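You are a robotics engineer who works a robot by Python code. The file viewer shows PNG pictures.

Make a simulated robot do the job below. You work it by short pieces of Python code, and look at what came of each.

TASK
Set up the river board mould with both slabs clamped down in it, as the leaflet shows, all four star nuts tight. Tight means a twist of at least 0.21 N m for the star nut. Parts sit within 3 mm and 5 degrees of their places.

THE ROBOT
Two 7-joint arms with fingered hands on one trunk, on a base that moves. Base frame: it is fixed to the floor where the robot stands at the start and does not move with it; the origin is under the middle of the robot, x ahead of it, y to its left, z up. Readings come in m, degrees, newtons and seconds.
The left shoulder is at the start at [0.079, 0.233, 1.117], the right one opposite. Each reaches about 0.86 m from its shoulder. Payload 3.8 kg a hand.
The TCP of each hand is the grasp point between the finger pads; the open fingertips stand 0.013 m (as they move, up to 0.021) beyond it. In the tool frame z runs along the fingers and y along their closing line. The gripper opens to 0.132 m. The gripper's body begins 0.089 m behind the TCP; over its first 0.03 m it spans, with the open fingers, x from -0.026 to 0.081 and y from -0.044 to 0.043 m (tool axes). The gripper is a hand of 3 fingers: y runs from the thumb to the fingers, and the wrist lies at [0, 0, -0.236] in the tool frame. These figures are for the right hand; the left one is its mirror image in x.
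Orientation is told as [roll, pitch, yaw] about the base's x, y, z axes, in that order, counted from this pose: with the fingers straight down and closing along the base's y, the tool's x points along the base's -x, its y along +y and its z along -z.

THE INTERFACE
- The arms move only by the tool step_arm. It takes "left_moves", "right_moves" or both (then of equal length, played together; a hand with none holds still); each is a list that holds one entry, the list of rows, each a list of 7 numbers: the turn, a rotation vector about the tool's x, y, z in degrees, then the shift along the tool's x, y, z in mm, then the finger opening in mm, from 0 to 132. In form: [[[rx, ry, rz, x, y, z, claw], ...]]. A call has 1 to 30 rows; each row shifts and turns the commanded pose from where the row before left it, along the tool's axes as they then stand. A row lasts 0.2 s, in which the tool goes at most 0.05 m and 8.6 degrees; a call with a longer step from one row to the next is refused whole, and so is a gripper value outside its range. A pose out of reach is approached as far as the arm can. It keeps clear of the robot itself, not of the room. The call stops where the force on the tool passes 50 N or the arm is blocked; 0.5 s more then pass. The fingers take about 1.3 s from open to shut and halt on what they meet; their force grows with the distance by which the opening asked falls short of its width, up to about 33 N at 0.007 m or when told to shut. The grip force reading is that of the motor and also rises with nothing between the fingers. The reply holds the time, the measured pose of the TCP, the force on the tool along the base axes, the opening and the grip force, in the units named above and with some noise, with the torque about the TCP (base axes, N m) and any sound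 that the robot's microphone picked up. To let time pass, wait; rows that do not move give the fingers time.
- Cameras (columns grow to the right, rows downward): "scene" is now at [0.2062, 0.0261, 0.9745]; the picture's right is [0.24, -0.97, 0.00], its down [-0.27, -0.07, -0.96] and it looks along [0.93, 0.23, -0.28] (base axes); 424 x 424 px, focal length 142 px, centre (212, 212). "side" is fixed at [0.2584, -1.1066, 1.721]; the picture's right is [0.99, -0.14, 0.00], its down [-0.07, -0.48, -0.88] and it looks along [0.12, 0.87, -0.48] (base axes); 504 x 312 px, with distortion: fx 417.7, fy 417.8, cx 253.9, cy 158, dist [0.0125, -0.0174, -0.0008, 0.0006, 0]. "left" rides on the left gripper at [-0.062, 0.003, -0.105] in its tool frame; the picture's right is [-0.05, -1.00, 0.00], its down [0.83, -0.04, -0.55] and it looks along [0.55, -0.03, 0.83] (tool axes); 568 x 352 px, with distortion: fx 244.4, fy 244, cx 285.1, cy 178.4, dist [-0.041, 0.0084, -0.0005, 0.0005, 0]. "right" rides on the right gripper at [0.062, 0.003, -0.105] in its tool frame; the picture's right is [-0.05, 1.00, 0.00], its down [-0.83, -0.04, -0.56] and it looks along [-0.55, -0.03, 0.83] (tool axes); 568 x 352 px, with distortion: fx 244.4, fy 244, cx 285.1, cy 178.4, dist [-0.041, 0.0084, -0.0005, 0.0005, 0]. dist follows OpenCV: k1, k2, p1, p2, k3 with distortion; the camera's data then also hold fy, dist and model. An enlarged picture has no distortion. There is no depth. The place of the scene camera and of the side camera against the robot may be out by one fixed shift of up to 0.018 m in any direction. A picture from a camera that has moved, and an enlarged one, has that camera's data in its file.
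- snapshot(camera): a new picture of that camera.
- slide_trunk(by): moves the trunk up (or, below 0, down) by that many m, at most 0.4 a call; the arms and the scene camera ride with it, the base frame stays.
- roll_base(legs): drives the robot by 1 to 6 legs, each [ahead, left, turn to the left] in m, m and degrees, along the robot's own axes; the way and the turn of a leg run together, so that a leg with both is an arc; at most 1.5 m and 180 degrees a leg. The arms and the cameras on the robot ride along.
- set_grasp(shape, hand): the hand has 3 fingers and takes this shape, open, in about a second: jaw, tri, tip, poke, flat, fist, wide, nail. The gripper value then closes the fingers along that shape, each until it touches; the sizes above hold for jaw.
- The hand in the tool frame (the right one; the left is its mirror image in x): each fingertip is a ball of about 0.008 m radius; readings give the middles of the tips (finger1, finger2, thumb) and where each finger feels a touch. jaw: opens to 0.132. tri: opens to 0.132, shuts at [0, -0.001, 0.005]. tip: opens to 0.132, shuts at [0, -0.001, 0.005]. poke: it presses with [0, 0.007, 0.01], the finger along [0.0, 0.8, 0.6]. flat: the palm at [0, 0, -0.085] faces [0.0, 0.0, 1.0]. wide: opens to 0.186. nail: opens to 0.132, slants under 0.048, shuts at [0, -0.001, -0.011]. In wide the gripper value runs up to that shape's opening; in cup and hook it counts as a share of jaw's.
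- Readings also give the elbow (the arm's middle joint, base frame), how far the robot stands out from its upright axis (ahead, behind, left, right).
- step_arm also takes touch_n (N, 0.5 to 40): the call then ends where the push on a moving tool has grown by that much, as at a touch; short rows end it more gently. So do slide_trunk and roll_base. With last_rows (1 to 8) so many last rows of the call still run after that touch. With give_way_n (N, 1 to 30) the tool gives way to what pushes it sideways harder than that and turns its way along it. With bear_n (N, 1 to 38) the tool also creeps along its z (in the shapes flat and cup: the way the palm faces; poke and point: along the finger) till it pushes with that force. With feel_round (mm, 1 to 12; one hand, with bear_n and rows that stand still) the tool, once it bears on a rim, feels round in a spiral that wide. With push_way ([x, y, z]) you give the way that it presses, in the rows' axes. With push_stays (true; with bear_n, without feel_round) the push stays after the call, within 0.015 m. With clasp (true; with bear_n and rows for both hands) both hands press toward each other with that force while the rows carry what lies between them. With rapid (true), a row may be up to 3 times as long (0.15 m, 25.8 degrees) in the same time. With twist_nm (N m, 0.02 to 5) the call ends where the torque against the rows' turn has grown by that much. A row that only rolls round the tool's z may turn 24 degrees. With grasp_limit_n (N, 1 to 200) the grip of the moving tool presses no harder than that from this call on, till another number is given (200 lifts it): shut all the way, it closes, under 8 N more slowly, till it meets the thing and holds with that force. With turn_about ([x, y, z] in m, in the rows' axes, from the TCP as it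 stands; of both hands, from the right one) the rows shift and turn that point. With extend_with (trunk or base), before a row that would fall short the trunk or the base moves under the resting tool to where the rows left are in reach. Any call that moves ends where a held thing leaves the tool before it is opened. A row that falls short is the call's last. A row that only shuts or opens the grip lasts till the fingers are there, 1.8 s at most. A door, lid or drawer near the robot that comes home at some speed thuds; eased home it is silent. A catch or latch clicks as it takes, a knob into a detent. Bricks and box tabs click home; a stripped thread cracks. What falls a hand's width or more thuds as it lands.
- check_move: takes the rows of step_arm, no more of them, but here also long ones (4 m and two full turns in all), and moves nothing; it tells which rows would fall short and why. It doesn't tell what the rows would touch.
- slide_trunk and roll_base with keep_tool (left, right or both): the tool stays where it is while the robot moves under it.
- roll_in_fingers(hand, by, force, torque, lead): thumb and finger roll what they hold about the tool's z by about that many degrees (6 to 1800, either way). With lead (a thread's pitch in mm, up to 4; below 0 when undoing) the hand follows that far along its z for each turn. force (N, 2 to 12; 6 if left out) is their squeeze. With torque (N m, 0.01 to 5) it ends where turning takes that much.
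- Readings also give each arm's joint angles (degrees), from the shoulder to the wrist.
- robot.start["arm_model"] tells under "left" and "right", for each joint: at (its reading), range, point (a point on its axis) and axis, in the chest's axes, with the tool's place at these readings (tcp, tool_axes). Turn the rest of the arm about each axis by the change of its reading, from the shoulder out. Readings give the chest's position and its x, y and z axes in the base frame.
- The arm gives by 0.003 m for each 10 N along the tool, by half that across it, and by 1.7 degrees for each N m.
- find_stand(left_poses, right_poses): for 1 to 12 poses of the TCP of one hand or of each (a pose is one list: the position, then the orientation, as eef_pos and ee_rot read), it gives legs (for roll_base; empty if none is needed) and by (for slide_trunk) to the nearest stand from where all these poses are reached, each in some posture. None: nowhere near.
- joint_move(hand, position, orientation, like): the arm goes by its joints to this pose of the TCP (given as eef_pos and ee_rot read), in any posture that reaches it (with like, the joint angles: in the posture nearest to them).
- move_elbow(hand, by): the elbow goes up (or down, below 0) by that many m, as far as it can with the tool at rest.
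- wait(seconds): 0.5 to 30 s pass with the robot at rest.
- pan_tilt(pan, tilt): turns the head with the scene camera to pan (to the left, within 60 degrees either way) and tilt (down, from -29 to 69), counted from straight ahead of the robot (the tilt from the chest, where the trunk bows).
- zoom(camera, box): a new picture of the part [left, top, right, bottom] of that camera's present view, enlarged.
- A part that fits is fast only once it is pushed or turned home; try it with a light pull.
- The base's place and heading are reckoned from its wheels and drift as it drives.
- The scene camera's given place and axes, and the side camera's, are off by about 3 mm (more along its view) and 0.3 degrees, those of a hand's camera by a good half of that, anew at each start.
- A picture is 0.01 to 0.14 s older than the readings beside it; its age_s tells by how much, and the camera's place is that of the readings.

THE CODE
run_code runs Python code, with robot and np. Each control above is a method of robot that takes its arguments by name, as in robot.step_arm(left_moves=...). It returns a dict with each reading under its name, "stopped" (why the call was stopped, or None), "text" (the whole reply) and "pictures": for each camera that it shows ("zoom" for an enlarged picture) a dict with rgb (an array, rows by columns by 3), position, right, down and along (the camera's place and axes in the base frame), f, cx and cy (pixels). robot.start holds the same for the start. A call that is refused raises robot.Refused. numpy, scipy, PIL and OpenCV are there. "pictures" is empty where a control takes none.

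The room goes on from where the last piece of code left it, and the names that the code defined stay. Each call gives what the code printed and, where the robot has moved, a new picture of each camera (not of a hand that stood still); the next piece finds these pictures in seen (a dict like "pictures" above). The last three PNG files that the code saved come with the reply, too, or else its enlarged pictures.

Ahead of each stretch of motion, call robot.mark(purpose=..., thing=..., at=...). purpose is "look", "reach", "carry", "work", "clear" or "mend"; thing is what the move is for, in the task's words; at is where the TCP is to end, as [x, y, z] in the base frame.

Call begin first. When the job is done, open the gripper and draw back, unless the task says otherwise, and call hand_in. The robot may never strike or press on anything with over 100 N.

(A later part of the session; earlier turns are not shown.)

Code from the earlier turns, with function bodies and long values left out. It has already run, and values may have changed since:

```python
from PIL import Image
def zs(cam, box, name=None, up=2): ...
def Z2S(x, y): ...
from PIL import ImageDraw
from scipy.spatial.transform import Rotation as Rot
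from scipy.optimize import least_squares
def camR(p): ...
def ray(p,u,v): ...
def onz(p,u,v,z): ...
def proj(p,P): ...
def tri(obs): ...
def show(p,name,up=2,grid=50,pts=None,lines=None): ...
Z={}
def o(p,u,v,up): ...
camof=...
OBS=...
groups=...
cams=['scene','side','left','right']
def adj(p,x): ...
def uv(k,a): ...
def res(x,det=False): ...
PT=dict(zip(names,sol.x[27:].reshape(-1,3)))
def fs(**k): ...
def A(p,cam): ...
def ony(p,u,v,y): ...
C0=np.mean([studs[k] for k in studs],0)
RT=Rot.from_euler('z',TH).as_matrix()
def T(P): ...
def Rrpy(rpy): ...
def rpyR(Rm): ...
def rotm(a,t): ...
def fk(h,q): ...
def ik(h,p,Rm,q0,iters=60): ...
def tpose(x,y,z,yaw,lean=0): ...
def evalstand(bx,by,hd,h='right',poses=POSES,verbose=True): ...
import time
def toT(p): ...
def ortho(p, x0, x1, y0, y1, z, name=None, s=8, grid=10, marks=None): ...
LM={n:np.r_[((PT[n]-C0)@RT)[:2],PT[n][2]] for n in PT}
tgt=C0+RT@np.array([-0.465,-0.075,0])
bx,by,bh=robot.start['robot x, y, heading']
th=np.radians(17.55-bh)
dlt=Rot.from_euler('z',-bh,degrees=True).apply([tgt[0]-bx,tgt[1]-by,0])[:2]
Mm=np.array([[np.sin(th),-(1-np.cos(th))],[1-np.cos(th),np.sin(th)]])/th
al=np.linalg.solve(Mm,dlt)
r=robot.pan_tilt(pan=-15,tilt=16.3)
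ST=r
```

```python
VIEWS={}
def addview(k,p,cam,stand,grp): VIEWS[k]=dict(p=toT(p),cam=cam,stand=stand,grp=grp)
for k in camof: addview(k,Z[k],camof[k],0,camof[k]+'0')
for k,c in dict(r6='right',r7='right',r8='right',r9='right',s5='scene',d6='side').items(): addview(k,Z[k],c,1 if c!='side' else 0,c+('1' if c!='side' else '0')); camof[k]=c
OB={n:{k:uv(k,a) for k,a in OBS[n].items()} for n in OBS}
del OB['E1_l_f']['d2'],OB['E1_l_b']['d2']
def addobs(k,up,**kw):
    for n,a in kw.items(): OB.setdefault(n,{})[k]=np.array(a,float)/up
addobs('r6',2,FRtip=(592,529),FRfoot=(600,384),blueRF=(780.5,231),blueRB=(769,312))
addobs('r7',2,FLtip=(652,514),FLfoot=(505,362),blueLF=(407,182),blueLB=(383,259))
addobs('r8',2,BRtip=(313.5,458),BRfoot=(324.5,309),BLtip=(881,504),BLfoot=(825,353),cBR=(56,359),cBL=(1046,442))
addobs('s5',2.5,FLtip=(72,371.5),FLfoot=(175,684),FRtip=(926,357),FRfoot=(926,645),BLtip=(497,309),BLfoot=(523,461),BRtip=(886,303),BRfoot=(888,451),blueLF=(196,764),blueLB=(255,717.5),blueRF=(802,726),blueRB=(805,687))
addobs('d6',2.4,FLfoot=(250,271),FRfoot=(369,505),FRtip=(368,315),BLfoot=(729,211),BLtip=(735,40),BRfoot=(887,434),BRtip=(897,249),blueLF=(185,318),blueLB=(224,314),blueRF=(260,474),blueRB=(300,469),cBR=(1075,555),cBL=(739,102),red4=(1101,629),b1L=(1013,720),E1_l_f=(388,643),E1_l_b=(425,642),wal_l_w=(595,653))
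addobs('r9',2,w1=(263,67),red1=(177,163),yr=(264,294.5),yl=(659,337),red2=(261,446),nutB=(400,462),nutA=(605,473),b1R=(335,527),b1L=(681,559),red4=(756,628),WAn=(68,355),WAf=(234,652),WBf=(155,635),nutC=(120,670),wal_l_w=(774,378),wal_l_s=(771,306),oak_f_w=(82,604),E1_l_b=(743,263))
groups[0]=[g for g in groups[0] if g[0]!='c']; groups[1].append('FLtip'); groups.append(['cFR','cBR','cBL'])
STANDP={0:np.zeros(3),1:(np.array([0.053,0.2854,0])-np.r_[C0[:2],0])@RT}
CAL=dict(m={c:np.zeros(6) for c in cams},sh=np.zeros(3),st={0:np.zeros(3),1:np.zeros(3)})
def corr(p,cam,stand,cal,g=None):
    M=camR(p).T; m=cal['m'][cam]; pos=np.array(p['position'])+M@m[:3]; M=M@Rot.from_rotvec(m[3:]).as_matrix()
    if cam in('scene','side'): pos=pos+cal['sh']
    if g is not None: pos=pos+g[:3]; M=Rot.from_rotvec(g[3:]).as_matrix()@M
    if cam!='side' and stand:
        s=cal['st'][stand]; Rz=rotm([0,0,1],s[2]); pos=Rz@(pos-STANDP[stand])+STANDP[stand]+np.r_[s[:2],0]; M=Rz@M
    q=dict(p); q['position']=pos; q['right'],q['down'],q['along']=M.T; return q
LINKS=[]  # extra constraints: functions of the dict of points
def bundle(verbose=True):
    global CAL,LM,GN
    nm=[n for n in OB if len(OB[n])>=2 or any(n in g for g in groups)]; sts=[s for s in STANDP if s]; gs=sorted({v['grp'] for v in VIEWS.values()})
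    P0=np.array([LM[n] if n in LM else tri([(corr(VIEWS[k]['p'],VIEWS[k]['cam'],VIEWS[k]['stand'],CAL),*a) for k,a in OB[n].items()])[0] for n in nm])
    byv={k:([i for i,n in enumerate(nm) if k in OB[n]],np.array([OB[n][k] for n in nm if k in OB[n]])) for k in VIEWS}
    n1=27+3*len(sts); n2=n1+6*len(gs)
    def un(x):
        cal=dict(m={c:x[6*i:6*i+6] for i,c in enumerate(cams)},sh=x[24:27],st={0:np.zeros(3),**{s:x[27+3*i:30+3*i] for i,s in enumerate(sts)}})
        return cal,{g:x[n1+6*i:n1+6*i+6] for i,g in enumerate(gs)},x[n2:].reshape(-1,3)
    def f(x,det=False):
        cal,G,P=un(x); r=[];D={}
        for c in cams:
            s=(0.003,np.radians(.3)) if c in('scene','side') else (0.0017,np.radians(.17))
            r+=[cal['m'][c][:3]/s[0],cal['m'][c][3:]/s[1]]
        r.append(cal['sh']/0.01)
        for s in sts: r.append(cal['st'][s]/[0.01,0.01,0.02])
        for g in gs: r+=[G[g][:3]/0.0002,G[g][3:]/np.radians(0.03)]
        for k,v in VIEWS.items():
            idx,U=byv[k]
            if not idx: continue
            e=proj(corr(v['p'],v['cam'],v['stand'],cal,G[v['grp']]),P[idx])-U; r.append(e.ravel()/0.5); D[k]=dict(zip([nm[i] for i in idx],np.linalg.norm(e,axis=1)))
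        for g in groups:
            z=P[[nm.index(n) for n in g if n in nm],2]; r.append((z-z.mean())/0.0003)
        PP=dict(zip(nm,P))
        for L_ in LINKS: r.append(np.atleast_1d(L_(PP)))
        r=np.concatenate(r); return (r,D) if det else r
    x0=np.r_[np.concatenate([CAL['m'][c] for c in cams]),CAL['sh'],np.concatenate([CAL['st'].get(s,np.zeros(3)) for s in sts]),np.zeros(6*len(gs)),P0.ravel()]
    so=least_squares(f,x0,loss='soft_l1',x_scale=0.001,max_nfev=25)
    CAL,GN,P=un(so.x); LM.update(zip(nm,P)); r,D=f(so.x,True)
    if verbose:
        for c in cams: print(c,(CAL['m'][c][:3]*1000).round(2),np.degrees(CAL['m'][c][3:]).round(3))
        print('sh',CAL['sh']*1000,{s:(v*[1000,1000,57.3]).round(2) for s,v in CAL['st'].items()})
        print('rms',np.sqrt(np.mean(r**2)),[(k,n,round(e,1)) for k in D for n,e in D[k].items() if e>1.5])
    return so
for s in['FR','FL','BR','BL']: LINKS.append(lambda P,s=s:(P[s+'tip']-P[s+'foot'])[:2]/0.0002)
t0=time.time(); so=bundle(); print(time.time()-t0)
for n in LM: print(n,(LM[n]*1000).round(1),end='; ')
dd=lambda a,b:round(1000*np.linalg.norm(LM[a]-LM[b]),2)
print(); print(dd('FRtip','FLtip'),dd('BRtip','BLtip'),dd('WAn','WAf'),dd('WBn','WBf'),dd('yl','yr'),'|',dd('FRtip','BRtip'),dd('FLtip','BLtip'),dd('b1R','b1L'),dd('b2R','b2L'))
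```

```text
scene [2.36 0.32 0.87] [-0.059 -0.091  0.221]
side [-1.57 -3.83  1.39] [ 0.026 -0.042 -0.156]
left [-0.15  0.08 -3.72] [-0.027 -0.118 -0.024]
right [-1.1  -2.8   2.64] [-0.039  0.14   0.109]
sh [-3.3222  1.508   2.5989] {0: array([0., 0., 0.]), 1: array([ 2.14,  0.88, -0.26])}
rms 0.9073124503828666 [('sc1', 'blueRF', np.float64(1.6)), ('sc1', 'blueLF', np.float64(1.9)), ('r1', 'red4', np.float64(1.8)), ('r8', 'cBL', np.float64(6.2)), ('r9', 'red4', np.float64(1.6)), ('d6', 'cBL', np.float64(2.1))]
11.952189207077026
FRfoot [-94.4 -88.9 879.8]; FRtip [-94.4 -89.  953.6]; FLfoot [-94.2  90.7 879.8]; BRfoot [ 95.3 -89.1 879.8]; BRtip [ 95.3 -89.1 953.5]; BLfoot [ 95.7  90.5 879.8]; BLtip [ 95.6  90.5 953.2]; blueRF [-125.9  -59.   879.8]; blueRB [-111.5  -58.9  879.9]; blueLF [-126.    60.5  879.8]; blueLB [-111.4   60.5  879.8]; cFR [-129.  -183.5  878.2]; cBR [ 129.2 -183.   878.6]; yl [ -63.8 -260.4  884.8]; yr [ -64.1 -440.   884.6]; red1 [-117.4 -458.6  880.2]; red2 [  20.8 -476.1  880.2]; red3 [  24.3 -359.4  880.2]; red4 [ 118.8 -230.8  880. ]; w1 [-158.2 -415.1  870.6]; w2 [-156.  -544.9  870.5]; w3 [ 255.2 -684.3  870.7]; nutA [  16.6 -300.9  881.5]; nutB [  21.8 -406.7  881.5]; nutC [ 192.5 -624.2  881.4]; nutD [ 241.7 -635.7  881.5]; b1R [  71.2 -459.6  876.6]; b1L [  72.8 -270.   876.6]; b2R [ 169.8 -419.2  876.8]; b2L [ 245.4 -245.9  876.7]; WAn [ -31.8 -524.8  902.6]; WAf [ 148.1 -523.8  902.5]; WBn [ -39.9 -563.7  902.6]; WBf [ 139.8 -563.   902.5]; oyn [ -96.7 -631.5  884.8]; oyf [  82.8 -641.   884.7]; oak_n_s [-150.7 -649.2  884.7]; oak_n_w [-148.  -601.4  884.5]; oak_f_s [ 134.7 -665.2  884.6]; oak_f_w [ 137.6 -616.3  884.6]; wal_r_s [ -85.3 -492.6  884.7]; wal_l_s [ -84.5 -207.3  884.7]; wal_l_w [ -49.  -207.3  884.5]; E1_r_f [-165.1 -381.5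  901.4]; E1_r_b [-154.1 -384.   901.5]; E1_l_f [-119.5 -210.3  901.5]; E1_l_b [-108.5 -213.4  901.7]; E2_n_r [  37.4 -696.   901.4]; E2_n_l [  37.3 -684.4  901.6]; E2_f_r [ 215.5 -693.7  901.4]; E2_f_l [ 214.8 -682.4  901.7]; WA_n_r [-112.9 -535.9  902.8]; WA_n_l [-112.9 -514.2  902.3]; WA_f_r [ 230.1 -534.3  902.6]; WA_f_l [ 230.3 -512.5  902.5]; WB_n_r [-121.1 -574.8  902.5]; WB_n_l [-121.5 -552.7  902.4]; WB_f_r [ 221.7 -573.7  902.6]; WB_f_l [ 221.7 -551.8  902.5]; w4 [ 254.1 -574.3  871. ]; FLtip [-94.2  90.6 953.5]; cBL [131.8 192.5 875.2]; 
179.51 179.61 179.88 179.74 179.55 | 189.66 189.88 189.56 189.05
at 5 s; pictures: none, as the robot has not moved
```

```python
del OB['cBL']; groups[-1]=['cFR','cBR']
STAND=1; C0f=np.r_[C0[:2],0]
def XS():
    s=CAL['st'][STAND]; Rz=rotm([0,0,1],s[2]); Rm=Rz@RT.T
    return Rm, -Rm@C0f-Rz@STANDP[STAND]+STANDP[STAND]+np.r_[s[:2],0]
def b2t(p): Rm,t=XS(); return (Rm@np.array(p)+t)*1000
def t2b(p): Rm,t=XS(); return Rm.T@(np.array(p[:3])/1000-t)
def cur(h='right',r=None):
    r=r or ST; Rm,t=XS(); return np.r_[b2t(r[h+'_eef_pos']),rpyR(Rm@Rrpy(r[h+'_ee_rot']))]
def force(h='right',r=None): r=r or ST; return XS()[0]@np.array(r[h+'_force'])
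CLAW={'right':132.,'left':132.}
def mkrows(wps,h='right',v=45,w=8.0,blend=40,acc=2.5,start=None,cl0=None):
    # wps: [x,y,z,roll,pitch,yaw,claw] in table frame (None = as before)
    c=np.r_[cur(h) if start is None else start,CLAW[h] if cl0 is None else cl0]; W=[c]
    for wp in wps:
        wp=list(wp)+[None]*(7-len(wp)); W.append(np.array([W[-1][i] if a is None else a for i,a in enumerate(wp)],float))
    W=np.array(W)
    if abs(W[0,5]-W[1,5])>180 and start is None and h in YAWH: W[0,5]+=360*round((YAWH[h]-W[0,5])/360)
    D=[W[0]]
    for i in range(1,len(W)-1):
        a,b=W[i-1]-W[i],W[i+1]-W[i]; bl=blend[i-1] if isinstance(blend,(list,tuple)) else blend
        fa=min(.5,bl/max(np.linalg.norm(a[:3]),1e-6)); fb=min(.5,bl/max(np.linalg.norm(b[:3]),1e-6))
        for t in np.linspace(0,1,12): D.append(W[i]+(1-t)**2*fa*a+t*t*fb*b)
    D.append(W[-1]); D=np.array(D); dD=np.diff(D,axis=0)
    ds=np.maximum.reduce([np.linalg.norm(dD[:,:3],axis=1)/v,np.linalg.norm(dD[:,3:6],axis=1)/w,np.abs(dD[:,6])/20,np.full(len(dD),1e-9)])
    s=np.r_[0,np.cumsum(ds)]; Ltot=s[-1]
    n=max(1,int(np.ceil(Ltot)))
    while True:
        k=np.arange(n)+.5; prof=np.minimum(1,np.minimum(k,n-k)/acc) if acc else np.ones(n)
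        if prof.sum()>=Ltot-1e-9: break
        n+=1
    si=np.r_[0,np.cumsum(prof)]*Ltot/prof.sum()
    Q=np.stack([np.interp(si,s,D[:,j]) for j in range(7)],1); rows=[]
    for a,b in zip(Q[:-1],Q[1:]):
        Ra,Rb=Rrpy(a[3:6]),Rrpy(b[3:6])
        rows.append([float(x) for x in np.r_[Rot.from_matrix(Ra.T@Rb).as_rotvec(degrees=True),Ra.T@(b[:3]-a[:3]),np.clip(b[6],0,186)]])
    return rows,Q
YAWH={}
def rep(r=None,h='right'):
    r=r or ST
    extra=[l for l in r['text'].split('\n') if not l.startswith(('clock','left_','right_','trunk tr','robot x','stands','chest','head'))]
    print('t',r['clock'],'pose',cur(h,r).round(1),'F',force(h,r).round(1),'M',r[h+'_moment'],'w',r[h+'_grip_width'],'gf',r[h+'_finger_force'],'q',np.round(r[h+'_joint angles']),'elb',b2t(r[h+'_elbow']).round(),'stop',r['stopped'],extra, [ (k,r[k]) for k in r if 'touch' in k and k.startswith(h)])
def step(rows,h='right',quiet=False,**k):
    global ST
    for i in range(0,len(rows),30):
        ST=robot.step_arm(**{h+'_moves':[rows[i:i+30]]},**k); CLAW[h]=rows[i:i+30][-1][6]
        if ST['stopped']: break
    if not quiet: rep(h=h)
    return ST
def go(wps,h='right',v=45,w=8.0,blend=40,acc=2.5,hold=0,**k):
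    rows,Q=mkrows(wps,h,v,w,blend,acc); rows+= [[0,0,0,0,0,0,rows[-1][6]]]*hold
    r=step(rows,h,**k); YAWH[h]=Q[-1,5]; return r
def chk(wps,h='right',**k):
    rows,Q=mkrows(wps,h,**k); print(len(rows),robot.check_move(**{h+'_moves':[rows[:30]]})['text'][:900])
def mark(purpose,thing,p): robot.mark(purpose=purpose,thing=thing,at=[round(float(x),4) for x in t2b(p)])
print(cur(),cur('left'))
chk([[58.4,-524.3,1010,0,0,0.3,30],[None,None,899]])
```

```text
[-158.8791  -86.5013 1175.        0.1       0.        9.5869] [ -56.5043  332.9758 1145.3       0.        0.        9.7869]
17 every row is in reach
right fingertips at the last pose, as now bent (base frame): [[0.609, -0.018, 0.894], [0.633, -0.014, 0.894], [0.642, -0.164, 0.896]]
at 5 s; pictures: scene, side
```

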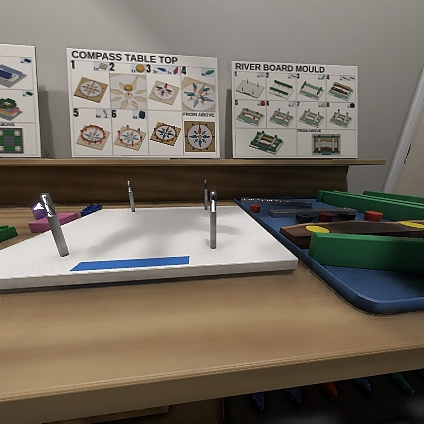

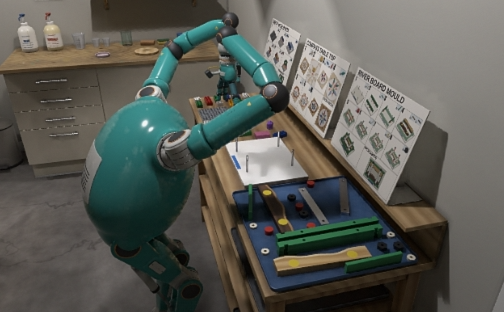

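```python
mark("reach","long wall",[58.4,-524.3,899])
go([[58.4,-524.3,1020,0,0,0.3,28],[None,None,940]],blend=70)
print(ST['right_fingertips'])
```

```text
t 8.3 pose [  59.4 -525.   940.9   -0.1   -0.2    0.6] F [-0.4 -0.5 -0.5] M [-0.04, -0.01, -0.01] w 0.0263 gf 0.0 q [ 91. 108. -70.  93. 106. -86. -73.] elb [-235. -590. 1194.] stop None ["right joints allow a turn about the tool's z of: [240.0, -100.0]"] []
[[0.0114, 0.0225, 0.0046], [-0.0123, 0.0218, 0.0054], [-0.0003, -0.0222, 0.0045]]
at 8 s; pictures: scene, right, side
```

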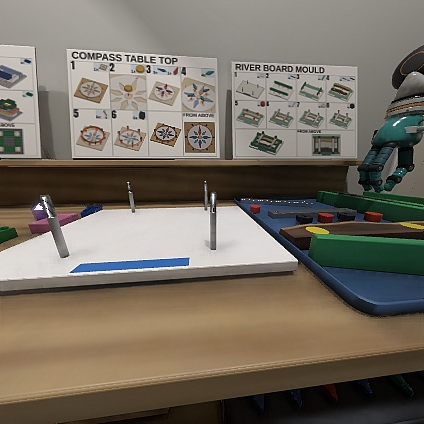

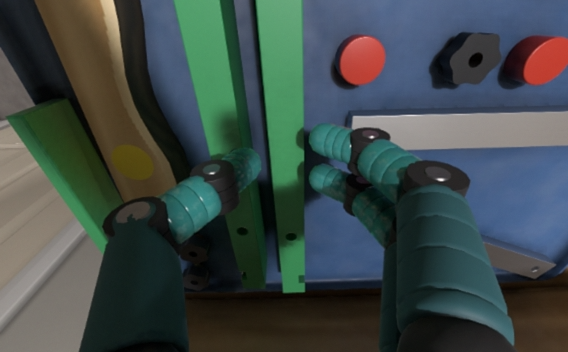

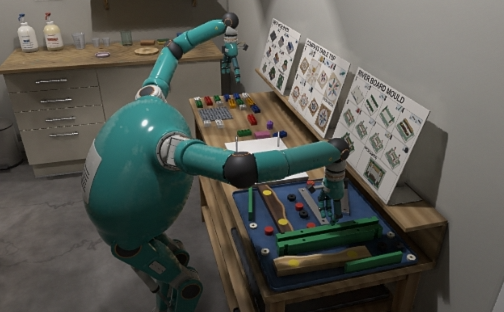

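```python
def C(p,cam): return corr(toT(p),cam,STAND if cam!='side' else 0,CAL)
def zat(cam,P,half,up=None,name=None,pts=None,raw=False):
    base=LASTPIC(cam); u=proj(C(base,cam),np.array(P[:3])/1000)[0]; H,W_=base['rgb'].shape[:2]
    hx=half; hy=half*H/W_
    x0=min(max(u[0]-hx,0),W_-2*hx); y0=min(max(u[1]-hy,0),H-2*hy)
    p=zs(cam,[float(x0),float(y0),float(x0+2*hx),float(y0+2*hy)]); q=C(p,cam)
    if name: show(q,name,up or {'scene':2,'side':2,'left':2,'right':2}[cam],pts=None if pts is None else np.array(pts)/1000)
    return (q,p) if raw else q
_LP={}
def LASTPIC(cam):
    key=(cam,ST['clock'])
    if key not in _LP: _LP[key]=robot.snapshot(camera=cam)['pictures'][cam]
    return _LP[key]
def tips(h='right',r=None):
    r=r or ST; c=cur(h,r); return c[:3]+np.array(r[h+'_fingertips'])@Rrpy(c[3:]).T*1000
zat('scene',cur()[:3]+[0,0,25],45,name='a.png',pts=tips())
zat('right',cur()[:3],150,name='b.png',pts=tips())
zat('side',cur()[:3]+[0,0,40],70,name='c.png',pts=tips())
```

```text
at 8 s; pictures: a.png, b.png, c.png
```

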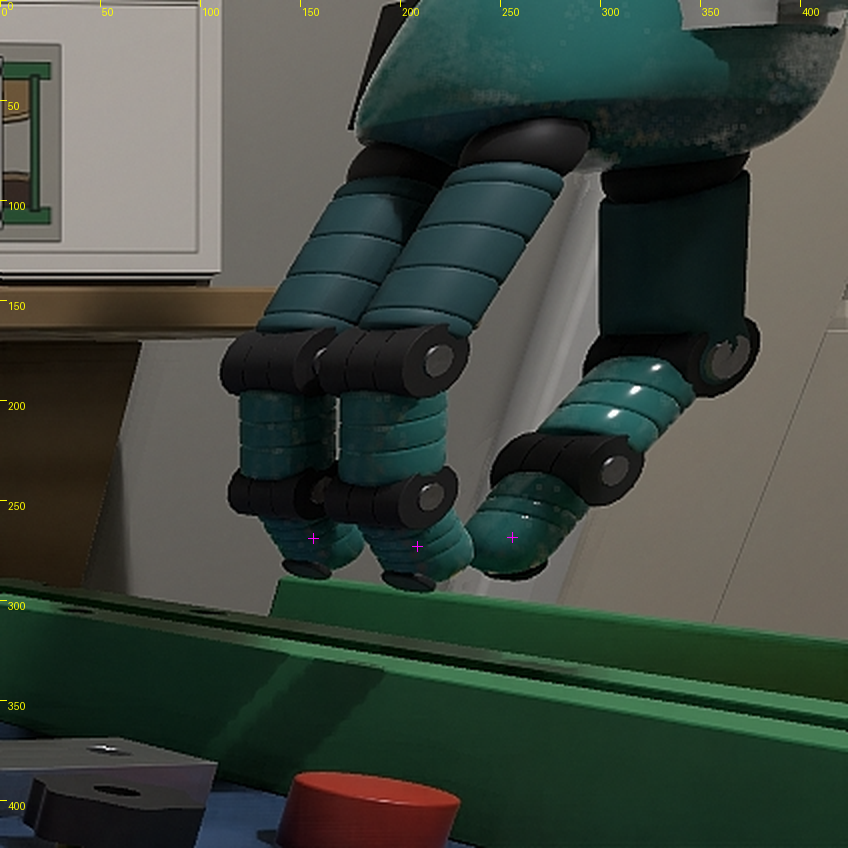

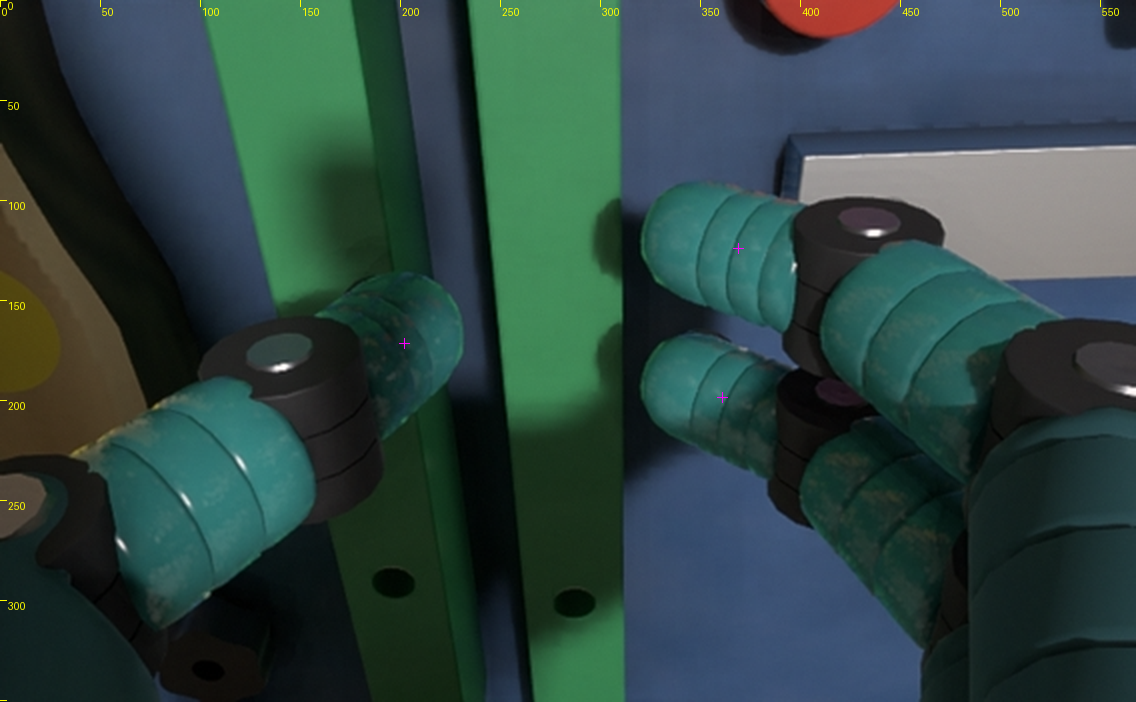

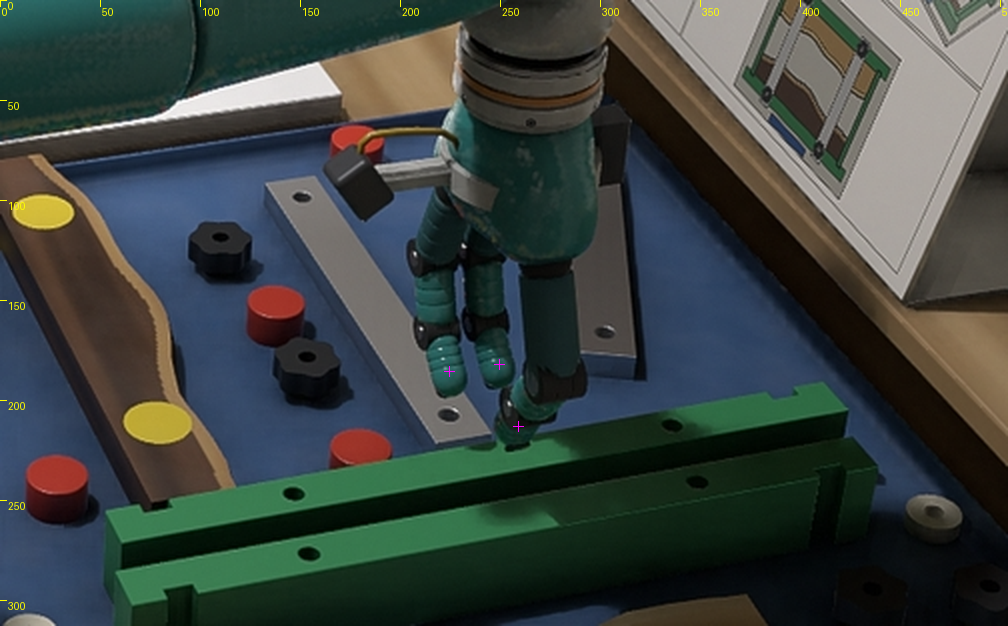

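```python
qs=zat('scene',cur()[:3]+[0,0,25],45); qr=zat('right',cur()[:3],150)
c=cur(); Rc=Rrpy(c[3:])
def intool(P): return ((P*1000-c[:3])@Rc).round(1)
for n,a,b in [('f1 DIP',(869,221),(431,497)),('f2 DIP',(842,391),(325,494)),('th DIP',(279,352),(615,470)),('f1 PIP',(1125,372),(438,361)),('th PIP',(0,505),(727,359))]:
    P,e=tri([o(qr,*a,2),o(qs,*b,2)]); print(n,intool(P),e)
def toolcam(p,r):  # picture with its camera given in the tool frame (m)
    cc=cur('right',r); Rm=Rrpy(cc[3:]); q=dict(p); q['position']=(np.array(p['position'])-cc[:3]/1000)@Rm; q['right'],q['down'],q['along']=camR(p)@Rm; return q
def onx(p,u,v,x):
    o_,d=ray(p,u,v); return (o_+d*(x-o_[0])/d[0])
TC=toolcam(C(LASTPIC('right'),'right'),ST); print(TC['position'],TC['along'])
# open hand at start: same camera
for n,u,v,x in [('f1 DIP open',457,139,.022),('f1 PIP open',487,184,.024),('th DIP open',118,174,.011),('f1 tip',434,133,.012),('th tip',140,168,0)]:
    print(n,(onx(TC,u,v,x)*1000).round(1))
p=dict(robot.start['pictures']['right']); q=dict(TC); q['rgb']=p['rgb']; show(q,'a.png',2,pts=np.array(robot.start['right_fingertips']))
```

```text
f1 DIP [19.7 34.3 -8.4] [np.float64(0.6), np.float64(0.6)]
f2 DIP [-3.2 34.3 -7.4] [np.float64(0.1), np.float64(0.1)]
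th DIP [  9.3 -32.5 -13.4] [np.float64(0.7), np.float64(0.7)]
f1 PIP [ 20.1  45.3 -40.4] [np.float64(0.4), np.float64(0.4)]
th PIP [ 11.2 -50.2 -40.7] [np.float64(0.6), np.float64(0.6)]
[ 0.0623  0.0008 -0.1013] [-0.5556 -0.0259  0.831 ]
f1 DIP open [ 22.   62.3 -20.1]
f1 PIP open [ 24.   51.4 -50.9]
th DIP open [ 11.  -72.6 -15.4]
f1 tip [12.  70.8  7.6]
th tip [  0.  -79.    8.1]
at 8 s; pictures: a.png
```

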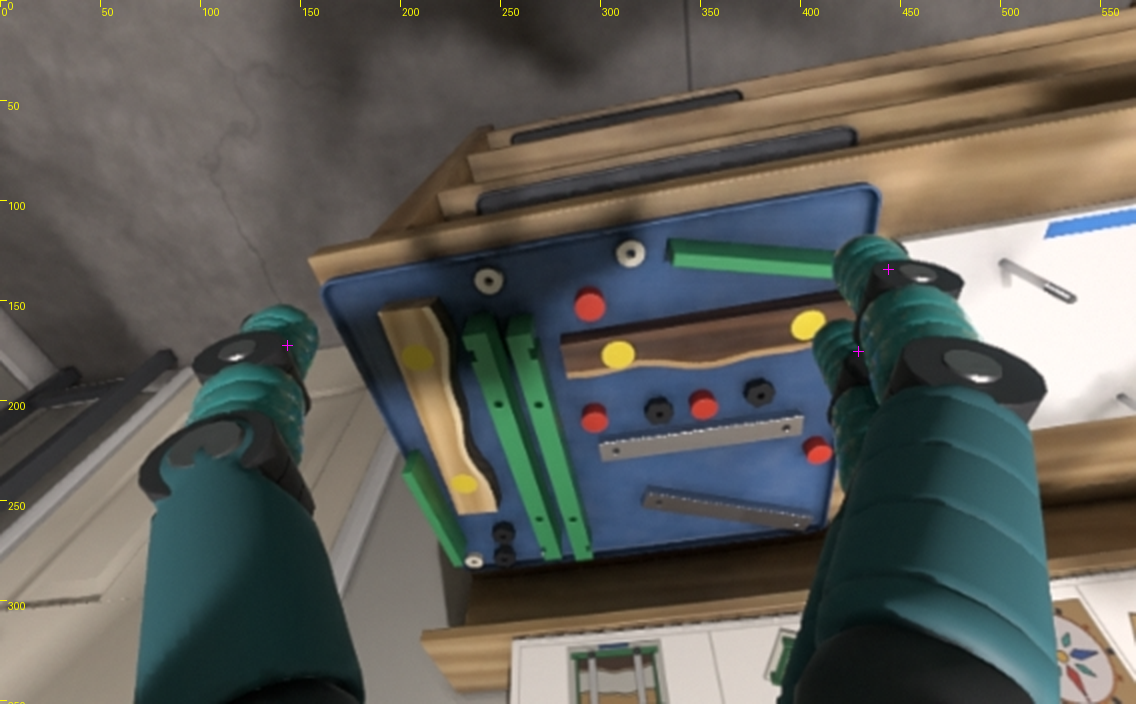

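```python
def rel(r,p,h='right'):
    Rm=Rrpy(r[h+'_ee_rot']); return ((np.array(p['position'])-r[h+'_eef_pos'])@Rm*1000).round(2),(camR(p)@Rm)[2].round(4),(camR(p)@Rm)[0].round(4)
print(rel(robot.start,robot.start['pictures']['right']))
for i in range(3):
    r=robot.snapshot(camera='right'); print(list(r.keys())[:8],r.get('right_eef_pos'),r.get('right_ee_rot'),r['pictures']['right']['position'])
print(ST['right_eef_pos'],ST['right_ee_rot'],rel(ST,r['pictures']['right']))
print(r['text'])
q=C(r['pictures']['right'],'right'); ortho(q,-10,240,-620,-470,902.5,'a.png',s=4,marks=[LM[k]*1000 for k in['WAf','WBf','WA_f_r','WA_f_l','WB_f_l']])
ortho(q,-10,110,-500,-340,880.5,'b.png',s=6,marks=[LM[k]*1000 for k in['red2','red3','nutB']])
```

```text
(array([  59.81,    3.38, -106.09]), array([-0.5539, -0.0282,  0.8321]), array([-0.0513,  0.9987, -0.0003]))
['stopped', 'text', 'taken', 'pictures'] None None [ 0.5714 -0.0965  1.0457]
['stopped', 'text', 'taken', 'pictures'] None None [ 0.5714 -0.0965  1.0457]
['stopped', 'text', 'taken', 'pictures'] None None [ 0.5714 -0.0965  1.0457]
[0.6328, -0.0895, 0.9409] [-0.1, -0.2, 8.4] (array([  61.4 ,    1.86, -105.02]), array([-0.555 , -0.0283,  0.8314]), array([-0.052 ,  0.9986, -0.0008]))
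taken
at 8 s; pictures: a.png, b.png
```

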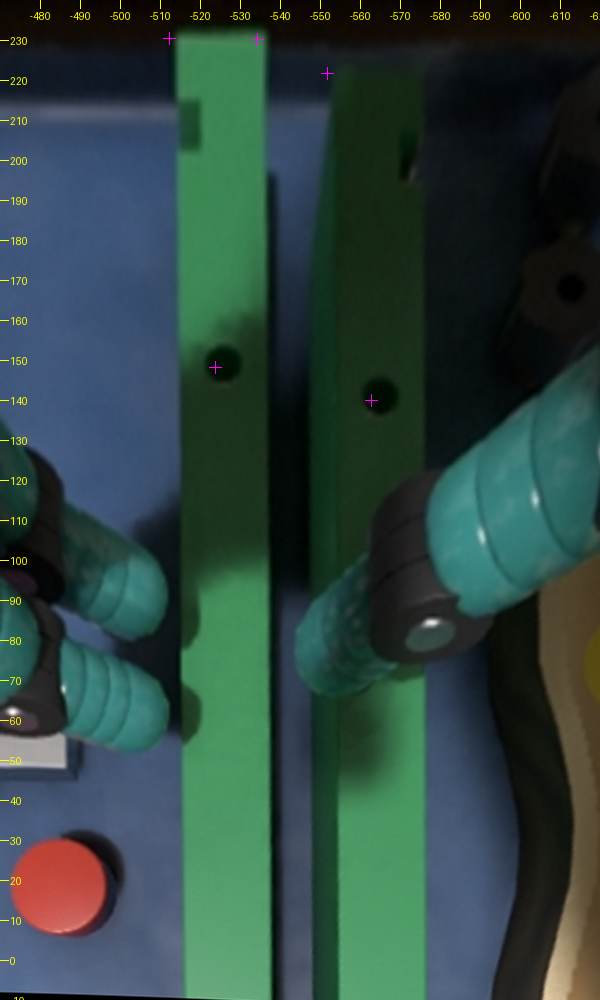

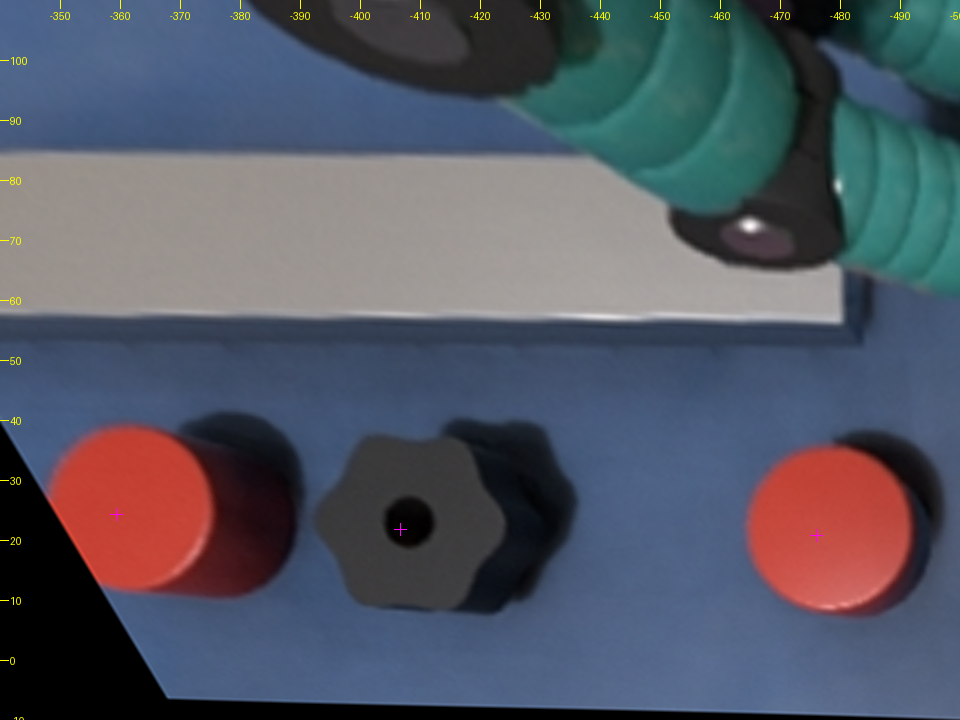

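```python
print(rel({'right_eef_pos':[0.357,0.3154,1.1749],'right_ee_rot':[0.1,0,17.4]},Z['r6']))
print(rel(robot.start,robot.start['pictures']['left'],'left'))
print(rel({'left_eef_pos':[0.4014,0.7448,1.1452],'left_ee_rot':[0,0,17.6]},robot.snapshot(camera='left')['pictures']['left'],'left'))
def fkpose(r,h='right'):
    t,Rm,_,_=fk(h,r[h+'_joint angles']); CR=np.array(r['chest axes']).T
    return CR@t+r['chest position'],rpyR(CR@Rm)
print(fkpose(ST),ST['right_eef_pos'],ST['right_ee_rot'],ST['chest position'],ST['robot x, y, heading'])
print(fkpose(robot.start),robot.start['right_eef_pos'])
print(fkpose(robot.start,'left'),robot.start['left_eef_pos'])
print(robot.check_move(right_moves=[[[0,0,0,0,0,0,28]]])['text'])
```

```text
(array([  61.88,    2.7 , -106.1 ]), array([-0.5534, -0.0291,  0.8324]), array([-0.0527,  0.9986, -0.0001]))
(array([ -61.31,    3.78, -104.79]), array([ 0.5523, -0.0318,  0.833 ]), array([-0.0521, -0.9986, -0.0036]))
(array([ -60.44,    4.33, -106.1 ]), array([ 0.5535, -0.0284,  0.8324]), array([-0.0503, -0.9987, -0.0006]))
(array([ 0.6326, -0.0902,  0.9409]), array([-0.1598, -0.2347,  8.3655])) [0.6328, -0.0895, 0.9409] [-0.1, -0.2, 8.4] [0.0852, 0.293, 1.1023] [0.053, 0.2856, 17.6]
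(array([ 0.2996, -0.0612,  1.1763]), array([ 0.1572, -0.0019, -0.1023])) [0.2986, -0.0591, 1.1749]
(array([0.4713, 0.3355, 1.1469]), array([-0.0102, -0.0094,  0.0703])) [0.4696, 0.3371, 1.1452]
every row is in reach
right fingertips at the last pose, as now bent (base frame): [[0.616, -0.069, 0.936], [0.64, -0.066, 0.936], [0.634, -0.111, 0.937]]
at 8 s; pictures: scene, side
```

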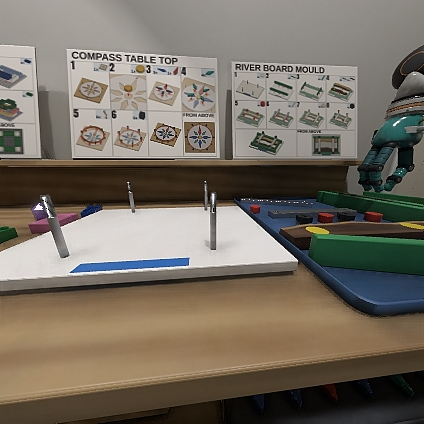

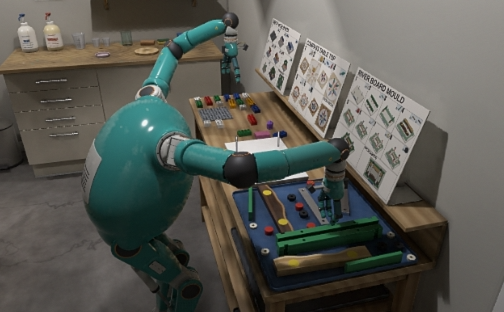

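```python
from scipy.ndimage import map_coordinates, gaussian_filter
def prep(p,sig=0.8):
    if '_g' not in p: p['_g']=np.stack([gaussian_filter(p['rgb'][...,i].astype(float),sig) for i in range(3)],-1)
    return p['_g']
def samp(p,U):
    g=prep(p); return np.stack([map_coordinates(g[...,i],[U[...,1]-.5,U[...,0]-.5],order=1,mode='nearest') for i in range(3)],-1)
def findedges(p,P,Tn,rng,thr=4,masked=True):
    # P (mm), Tn tangents; search +-rng px along the image normal
    u=proj(p,P/1000); t=proj(p,(P+0.1*Tn)/1000)-u; t/=np.linalg.norm(t,axis=1)[:,None]+1e-12; n=np.stack([-t[:,1],t[:,0]],1)
    s=np.arange(-rng-1,rng+1.01,0.5); U=u[:,None]+s[None,:,None]*n[:,None]
    V=(samp(p,U)+samp(p,U+t[:,None]*1.2)+samp(p,U-t[:,None]*1.2))/3
    G=np.linalg.norm(V[:,2:]-V[:,:-2],axis=2); Gw=G*np.exp(-0.5*(s[1:-1]/(1.2*rng))**2)
    i=np.clip(Gw.argmax(1),1,G.shape[1]-2); a,b,c_=[G[np.arange(len(i)),i+k] for k in(-1,0,1)]
    off=s[1:-1][i]+0.5*np.clip(0.5*(a-c_)/np.minimum(a-2*b+c_,-1e-6),-1,1)
    H,W_=p['rgb'].shape[:2]; dep=(P/1000-p['position'])@np.array(p['along'])
    ok=(b>thr)&(b>=a)&(b>=c_)&(u[:,0]>4)&(u[:,0]<W_-4)&(u[:,1]>4)&(u[:,1]<H-4)&(dep>0.02)
    if masked:
        teal=(V[...,1]>V[...,0]*1.45+6)&(V[...,2]>V[...,1]*0.82)&(V[...,2]<V[...,1]*1.22)
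        ok&=teal.sum(1)<5
    return u+off[:,None]*n,n,ok
def seg(a,b,st=2.):
    a,b=np.array(a,float),np.array(b,float); Ln=np.linalg.norm(b-a); k=max(2,int(Ln/st)); t=(np.arange(k)+.5)/k
    return a+t[:,None]*(b-a),np.tile((b-a)/Ln,(k,1))
def circ(c,r,a0=0,a1=360,n=36):
    a=np.radians(np.linspace(a0,a1,n,endpoint=False)); return np.array(c,float)+r*np.stack([np.cos(a),np.sin(a),0*a],1),np.stack([-np.sin(a),np.cos(a),0*a],1)
def cat(L): return np.concatenate([l[0] for l in L]),np.concatenate([l[1] for l in L])
def Rxyz(x): return Rot.from_euler('xyz',x[3:6],degrees=True).as_matrix()
def fitmodel(pics,model,x0,sig,rngs=(4,2,1,.6),name=None,masked=True,up=2,thr=4):
    # object pose x=[x,y,z,roll,pitch,yaw] (mm, deg); model(cam position in object frame)->(P,T); sig = prior widths; rngs in mm
    x0=np.array(x0,float); x=x0.copy(); sig=np.array(sig,float)
    for rg in rngs:
        Ms=[]
        for p in pics:
            Rm=Rxyz(x); P,Tn=model((np.array(p['position'])*1000-x[:3])@Rm) if callable(model) else model
            Pw=P@Rm.T+x[:3]; u=proj(p,Pw/1000); H,W_=p['rgb'].shape[:2]; vis=(u[:,0]>0)&(u[:,0]<W_)&(u[:,1]>0)&(u[:,1]<H)
            if vis.sum()<3: continue
            P,Tn,Pw=P[vis],Tn[vis],Pw[vis]; dep=np.median((Pw/1000-p['position'])@np.array(p['along']))*1000
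            e,n,ok=findedges(p,Pw,Tn@Rm.T,max(2,rg*p['f']/dep),thr,masked); Ms.append((p,P[ok],e[ok],n[ok]))
        def f(y):
            xx=x0+y*sig; Rm=Rxyz(xx)
            return np.concatenate([((proj(p,(P@Rm.T+xx[:3])/1000)-e)*n).sum(1)/0.7 for p,P,e,n in Ms if len(P)]+[y*2.5])
        so=least_squares(f,(x-x0)/sig,loss='cauchy',f_scale=max(1,rg)); x=x0+so.x*sig
    rr=so.fun[:-6]*0.7; info=(len(rr),round(float(np.mean(np.abs(rr)<1)),2),round(float(np.median(np.abs(rr))),2))
    if name:
        ims=[]
        for p,P,e,n in Ms:
            im=Image.fromarray(p['rgb']).resize((int(p['rgb'].shape[1]*up),int(p['rgb'].shape[0]*up)),Image.LANCZOS); d=ImageDraw.Draw(im)
            if len(P):
                for u,v in proj(p,(P@Rxyz(x).T+x[:3])/1000)*up: d.ellipse([u-1,v-1,u+1,v+1],fill=(255,0,255))
            ims.append(im)
        tile(ims,name)
    return x,info
def tile(ims,name,cols=None):
    ims=[Image.fromarray(i) if isinstance(i,np.ndarray) else i for i in ims]
    cols=cols or (1 if len(ims)<2 else 2); rows=-(-len(ims)//cols); w=max(i.width for i in ims); h=max(i.height for i in ims)
    M=Image.new('RGB',(w*cols,h*rows))
    for k,i in enumerate(ims): M.paste(i,((k%cols)*w,(k//cols)*h))
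    M.save(name)
def fitcirc(p,c,r,rngs=(4,2,1,.6),**k): return fitmodel([p],circ([0,0,0],r),list(c)+[0,0,0],[20,20,1e-4,1e-4,1e-4,1e-4],rngs,**k)
# near view observations
for k,(P,hf) in dict(n1=(LM['WAf']*1000,70),n2=(LM['nutB']*1000+[0,-20,0],130)).items():
    q,p=zat('right',P,hf,raw=True); addview(k,p,'right',1,'right2')
    for n,rad in dict(WAf=4.65,WBf=4.65,red2=13.8,nutB=4.3,nutC=4.3).items():
        u=proj(q,LM[n])[0]
        if 20<u[0]<548 and 20<u[1]<332:
            x,info=fitcirc(q,LM[n]*1000+[1,-2,0],rad,masked=False,thr=2); print(k,n,x[:3]-LM[n]*1000,info)
            if info[1]>.7: OB[n][k]=proj(q,x[:3]/1000)[0]
for k,(P,hf) in dict(n3=(LM['oyf']*1000,70),n4=([100,-330,877],90)).items():
    q,p=zat('right',P,hf,raw=True); addview(k,p,'right',1,'right2')
    for n,rad in dict(oyf=15,b2L=5).items():
        u=proj(q,LM[n])[0]
        if 20<u[0]<548 and 20<u[1]<332:
            x,info=fitcirc(q,LM[n]*1000+[1,-2,0],rad,masked=False,thr=2,name=k+'.png'); print(k,n,x[:3]-LM[n]*1000,info)
            if info[1]>.7: OB[n][k]=proj(q,x[:3]/1000)[0]
zat('right',cur()[:3],80,name='a.png')
```

```text
n1 WAf [ 1.0704 -1.9556  0.    ] (34, 0.97, 0.09)
n1 WBf [ 1.1248 -1.9987  0.    ] (36, 1.0, 0.16)
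n2 red2 [ 1.2085 -2.0993 -0.    ] (22, 0.91, 0.24)
n2 nutB [ 1.0714 -2.2046 -0.    ] (36, 1.0, 0.24)
n3 oyf [ 0.5867 -1.7065  0.    ] (15, 0.73, 0.25)
at 8 s; pictures: n3.png, a.png
```

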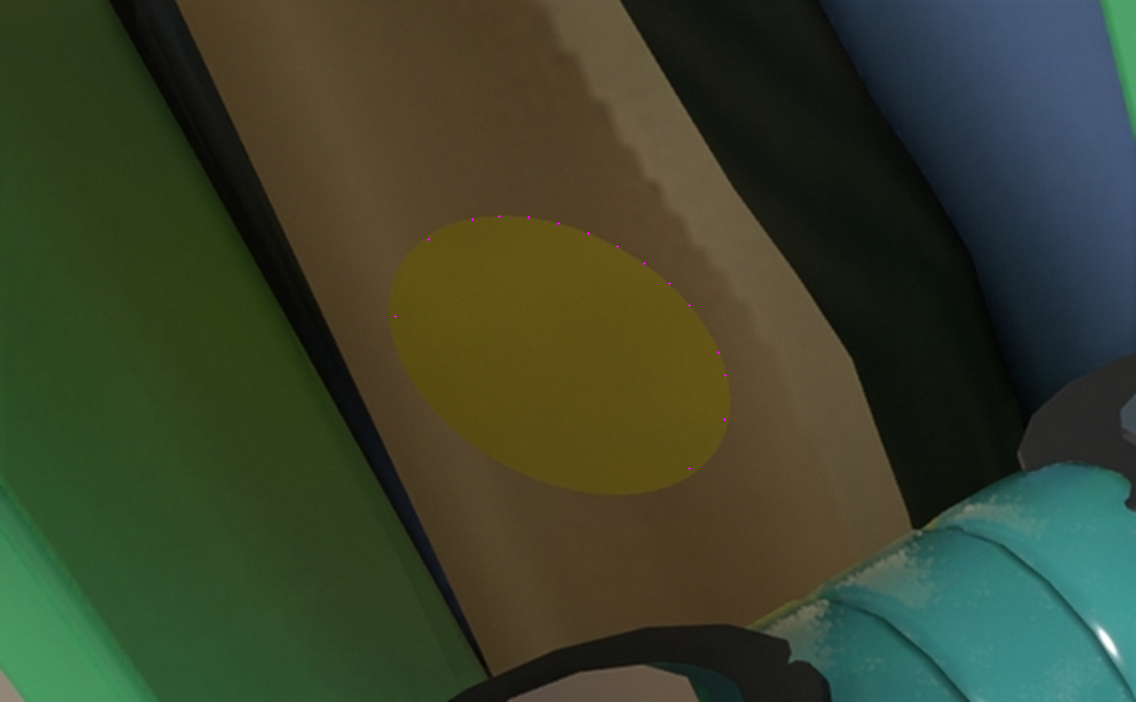

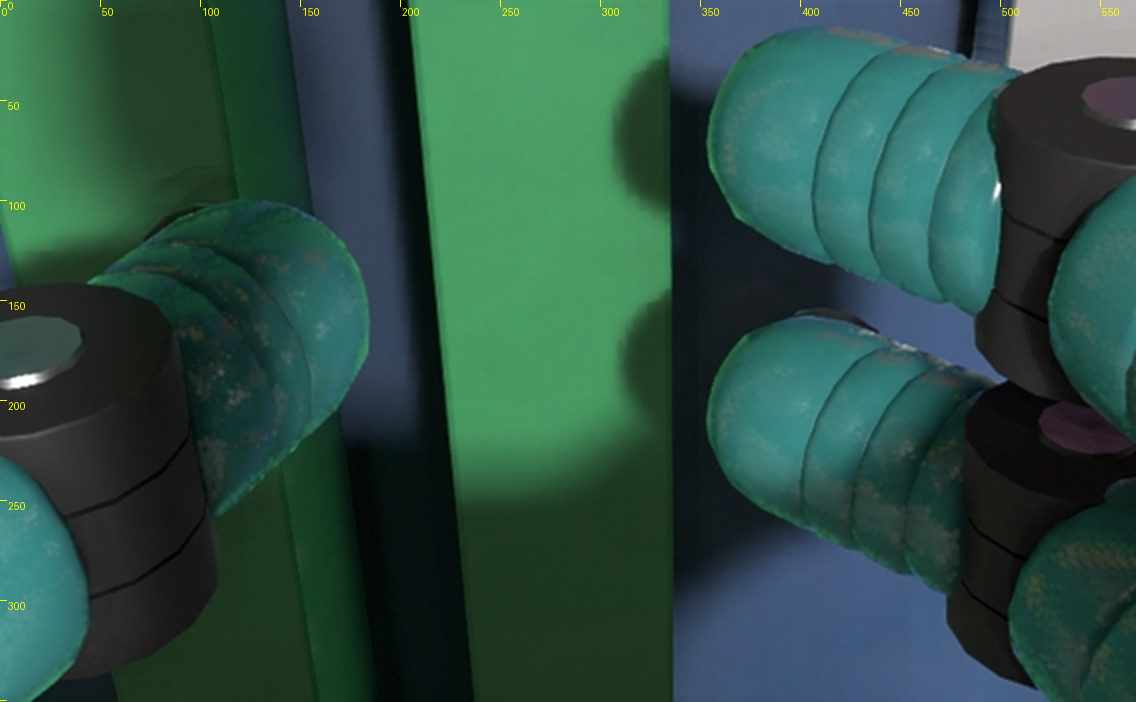

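```python
import inspect
q=zat('right',cur()[:3],80); tq=toolcam(q,ST)
tp=np.array(ST['right_fingertips'])*1000
for pos in ([62,3,-105],[62,3,-103],[63,2,-101.5]):
    tq['position']=np.array(pos)/1000
    print(pos,[(onz(tq,u/2,v/2,z/1000)*1000).round(1) for (u,v),z in zip([(812,145),(805,420),(258,315)],[5,5,4.3])],'inner',[(onz(tq,u/2,v/2,z/1000)*1000).round(1)[1] for (u,v),z in zip([(708,145),(707,420),(369,320)],[5,5,4.3])])
print(tp)
GSIG=0.0008
def bundle(verbose=True):
    global CAL,LM,GN
    nm=[n for n in OB if len(OB[n])>=2 or any(n in g for g in groups)]; sts=[s for s in STANDP if s]; gs=sorted({v['grp'] for v in VIEWS.values()})
    P0=np.array([LM[n] if n in LM else tri([(corr(VIEWS[k]['p'],VIEWS[k]['cam'],VIEWS[k]['stand'],CAL),*a) for k,a in OB[n].items()])[0] for n in nm])
    byv={k:([i for i,n in enumerate(nm) if k in OB[n]],np.array([OB[n][k] for n in nm if k in OB[n]])) for k in VIEWS}
    n1=27+3*len(sts); n2=n1+6*len(gs)
    def un(x):
        cal=dict(m={c:x[6*i:6*i+6] for i,c in enumerate(cams)},sh=x[24:27],st={0:np.zeros(3),**{s:x[27+3*i:30+3*i] for i,s in enumerate(sts)}})
        return cal,{g:x[n1+6*i:n1+6*i+6] for i,g in enumerate(gs)},x[n2:].reshape(-1,3)
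    def f(x,det=False):
        cal,G,P=un(x); r=[];D={}
        for c in cams:
            s=(0.003,np.radians(.3)) if c in('scene','side') else (0.0017,np.radians(.17))
            r+=[cal['m'][c][:3]/s[0],cal['m'][c][3:]/s[1]]
        r.append(cal['sh']/0.01)
        for s in sts: r.append(cal['st'][s]/[0.01,0.01,0.02])
        for g in gs: r+=[G[g][:3]/GSIG,G[g][3:]/np.radians(0.05)]
        for k,v in VIEWS.items():
            idx,U=byv[k]
            if not idx: continue
            e=proj(corr(v['p'],v['cam'],v['stand'],cal,G[v['grp']]),P[idx])-U; r.append(e.ravel()/0.5); D[k]=dict(zip([nm[i] for i in idx],np.linalg.norm(e,axis=1)))
        for g in groups:
            z=P[[nm.index(n) for n in g if n in nm],2]; r.append((z-z.mean())/0.0003)
        PP=dict(zip(nm,P))
        for L_ in LINKS: r.append(np.atleast_1d(L_(PP)))
        r=np.concatenate(r); return (r,D) if det else r
    x0=np.r_[np.concatenate([CAL['m'][c] for c in cams]),CAL['sh'],np.concatenate([CAL['st'].get(s,np.zeros(3)) for s in sts]),np.zeros(6*len(gs)),P0.ravel()]
    so=least_squares(f,x0,loss='soft_l1',f_scale=2.5,x_scale=0.001,max_nfev=20)
    CAL,GN,P=un(so.x); LM.update(zip(nm,P)); r,D=f(so.x,True)
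    if verbose:
        for c in cams: print(c,(CAL['m'][c][:3]*1000).round(2),np.degrees(CAL['m'][c][3:]).round(3))
        print('sh',CAL['sh']*1000,{s:(v*[1000,1000,57.3]).round(2) for s,v in CAL['st'].items()})
        print({g:(v[:3]*1000).round(1) for g,v in GN.items()})
        print('rms',np.sqrt(np.mean(r**2)),[(k,n,round(e,1)) for k in D for n,e in D[k].items() if e>1.5])
    return so
so=bundle()
for n in ['FRtip','FLtip','BRtip','BLtip','FRfoot','WAn','WAf','WBn','WBf','yl','yr']: print(n,(LM[n]*1000).round(1),end='; ')
```

```text
[62, 3, -105] [array([10.2, 19.8,  5. ]), array([-12.9,  20.1,   5. ]), array([ -0.9, -20.5,   4.3])] inner [np.float64(12.6), np.float64(12.6), np.float64(-12.4)]
[62, 3, -103] [array([11.2, 19.5,  5. ]), array([-11.6,  19.8,   5. ]), array([  0.3, -20.1,   4.3])] inner [np.float64(12.4), np.float64(12.4), np.float64(-12.1)]
[63, 2, -101.5] [array([12.9, 18.3,  5. ]), array([-9.5, 18.6,  5. ]), array([  2.1, -20.8,   4.3])] inner [np.float64(11.3), np.float64(11.3), np.float64(-12.9)]
[[ 11.4  22.5   4.6]
 [-12.3  21.8   5.4]
 [ -0.3 -22.2   4.5]]
scene [1.27 1.6  1.29] [-0.09  -0.093  0.224]
side [-0.29 -2.85  0.2 ] [ 0.033 -0.086 -0.161]
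left [-0.67  0.18 -3.75] [-0.065 -0.094 -0.063]
right [-0.93 -2.43  1.8 ] [-0.003  0.134  0.072]
sh [-3.775   0.2953  4.3528] {0: array([0., 0., 0.]), 1: array([ 2.05,  2.04, -0.28])}
{'left0': array([0.3, 0.1, 0.6]), 'right0': array([-0.3, -0.7,  0.3]), 'right1': array([ 0.2,  0.1, -0.5]), 'right2': array([-0.3,  0.5, -0.3]), 'scene0': array([-0.1,  0.4,  0.1]), 'scene1': array([ 0.1, -0.5, -0.2]), 'side0': array([0. , 0.1, 0.2])}
rms 0.6114327914656315 [('r1', 'red4', np.float64(1.7)), ('r9', 'red4', np.float64(1.6))]
FRtip [-94.5 -88.3 953.8]; FLtip [-94.4  91.3 953.6]; BRtip [ 95.4 -88.5 953.6]; BLtip [ 95.5  91.2 953.3]; FRfoot [-94.5 -88.3 879.8]; WAn [ -31.5 -525.2  902.6]; WAf [ 148.8 -524.1  902.5]; WBn [ -39.7 -564.2  902.6]; WBf [ 140.5 -563.4  902.6]; yl [ -63.8 -260.1  884.8]; yr [ -63.9 -440.2  884.5];
at 8 s; pictures: 073_zoom.png
```

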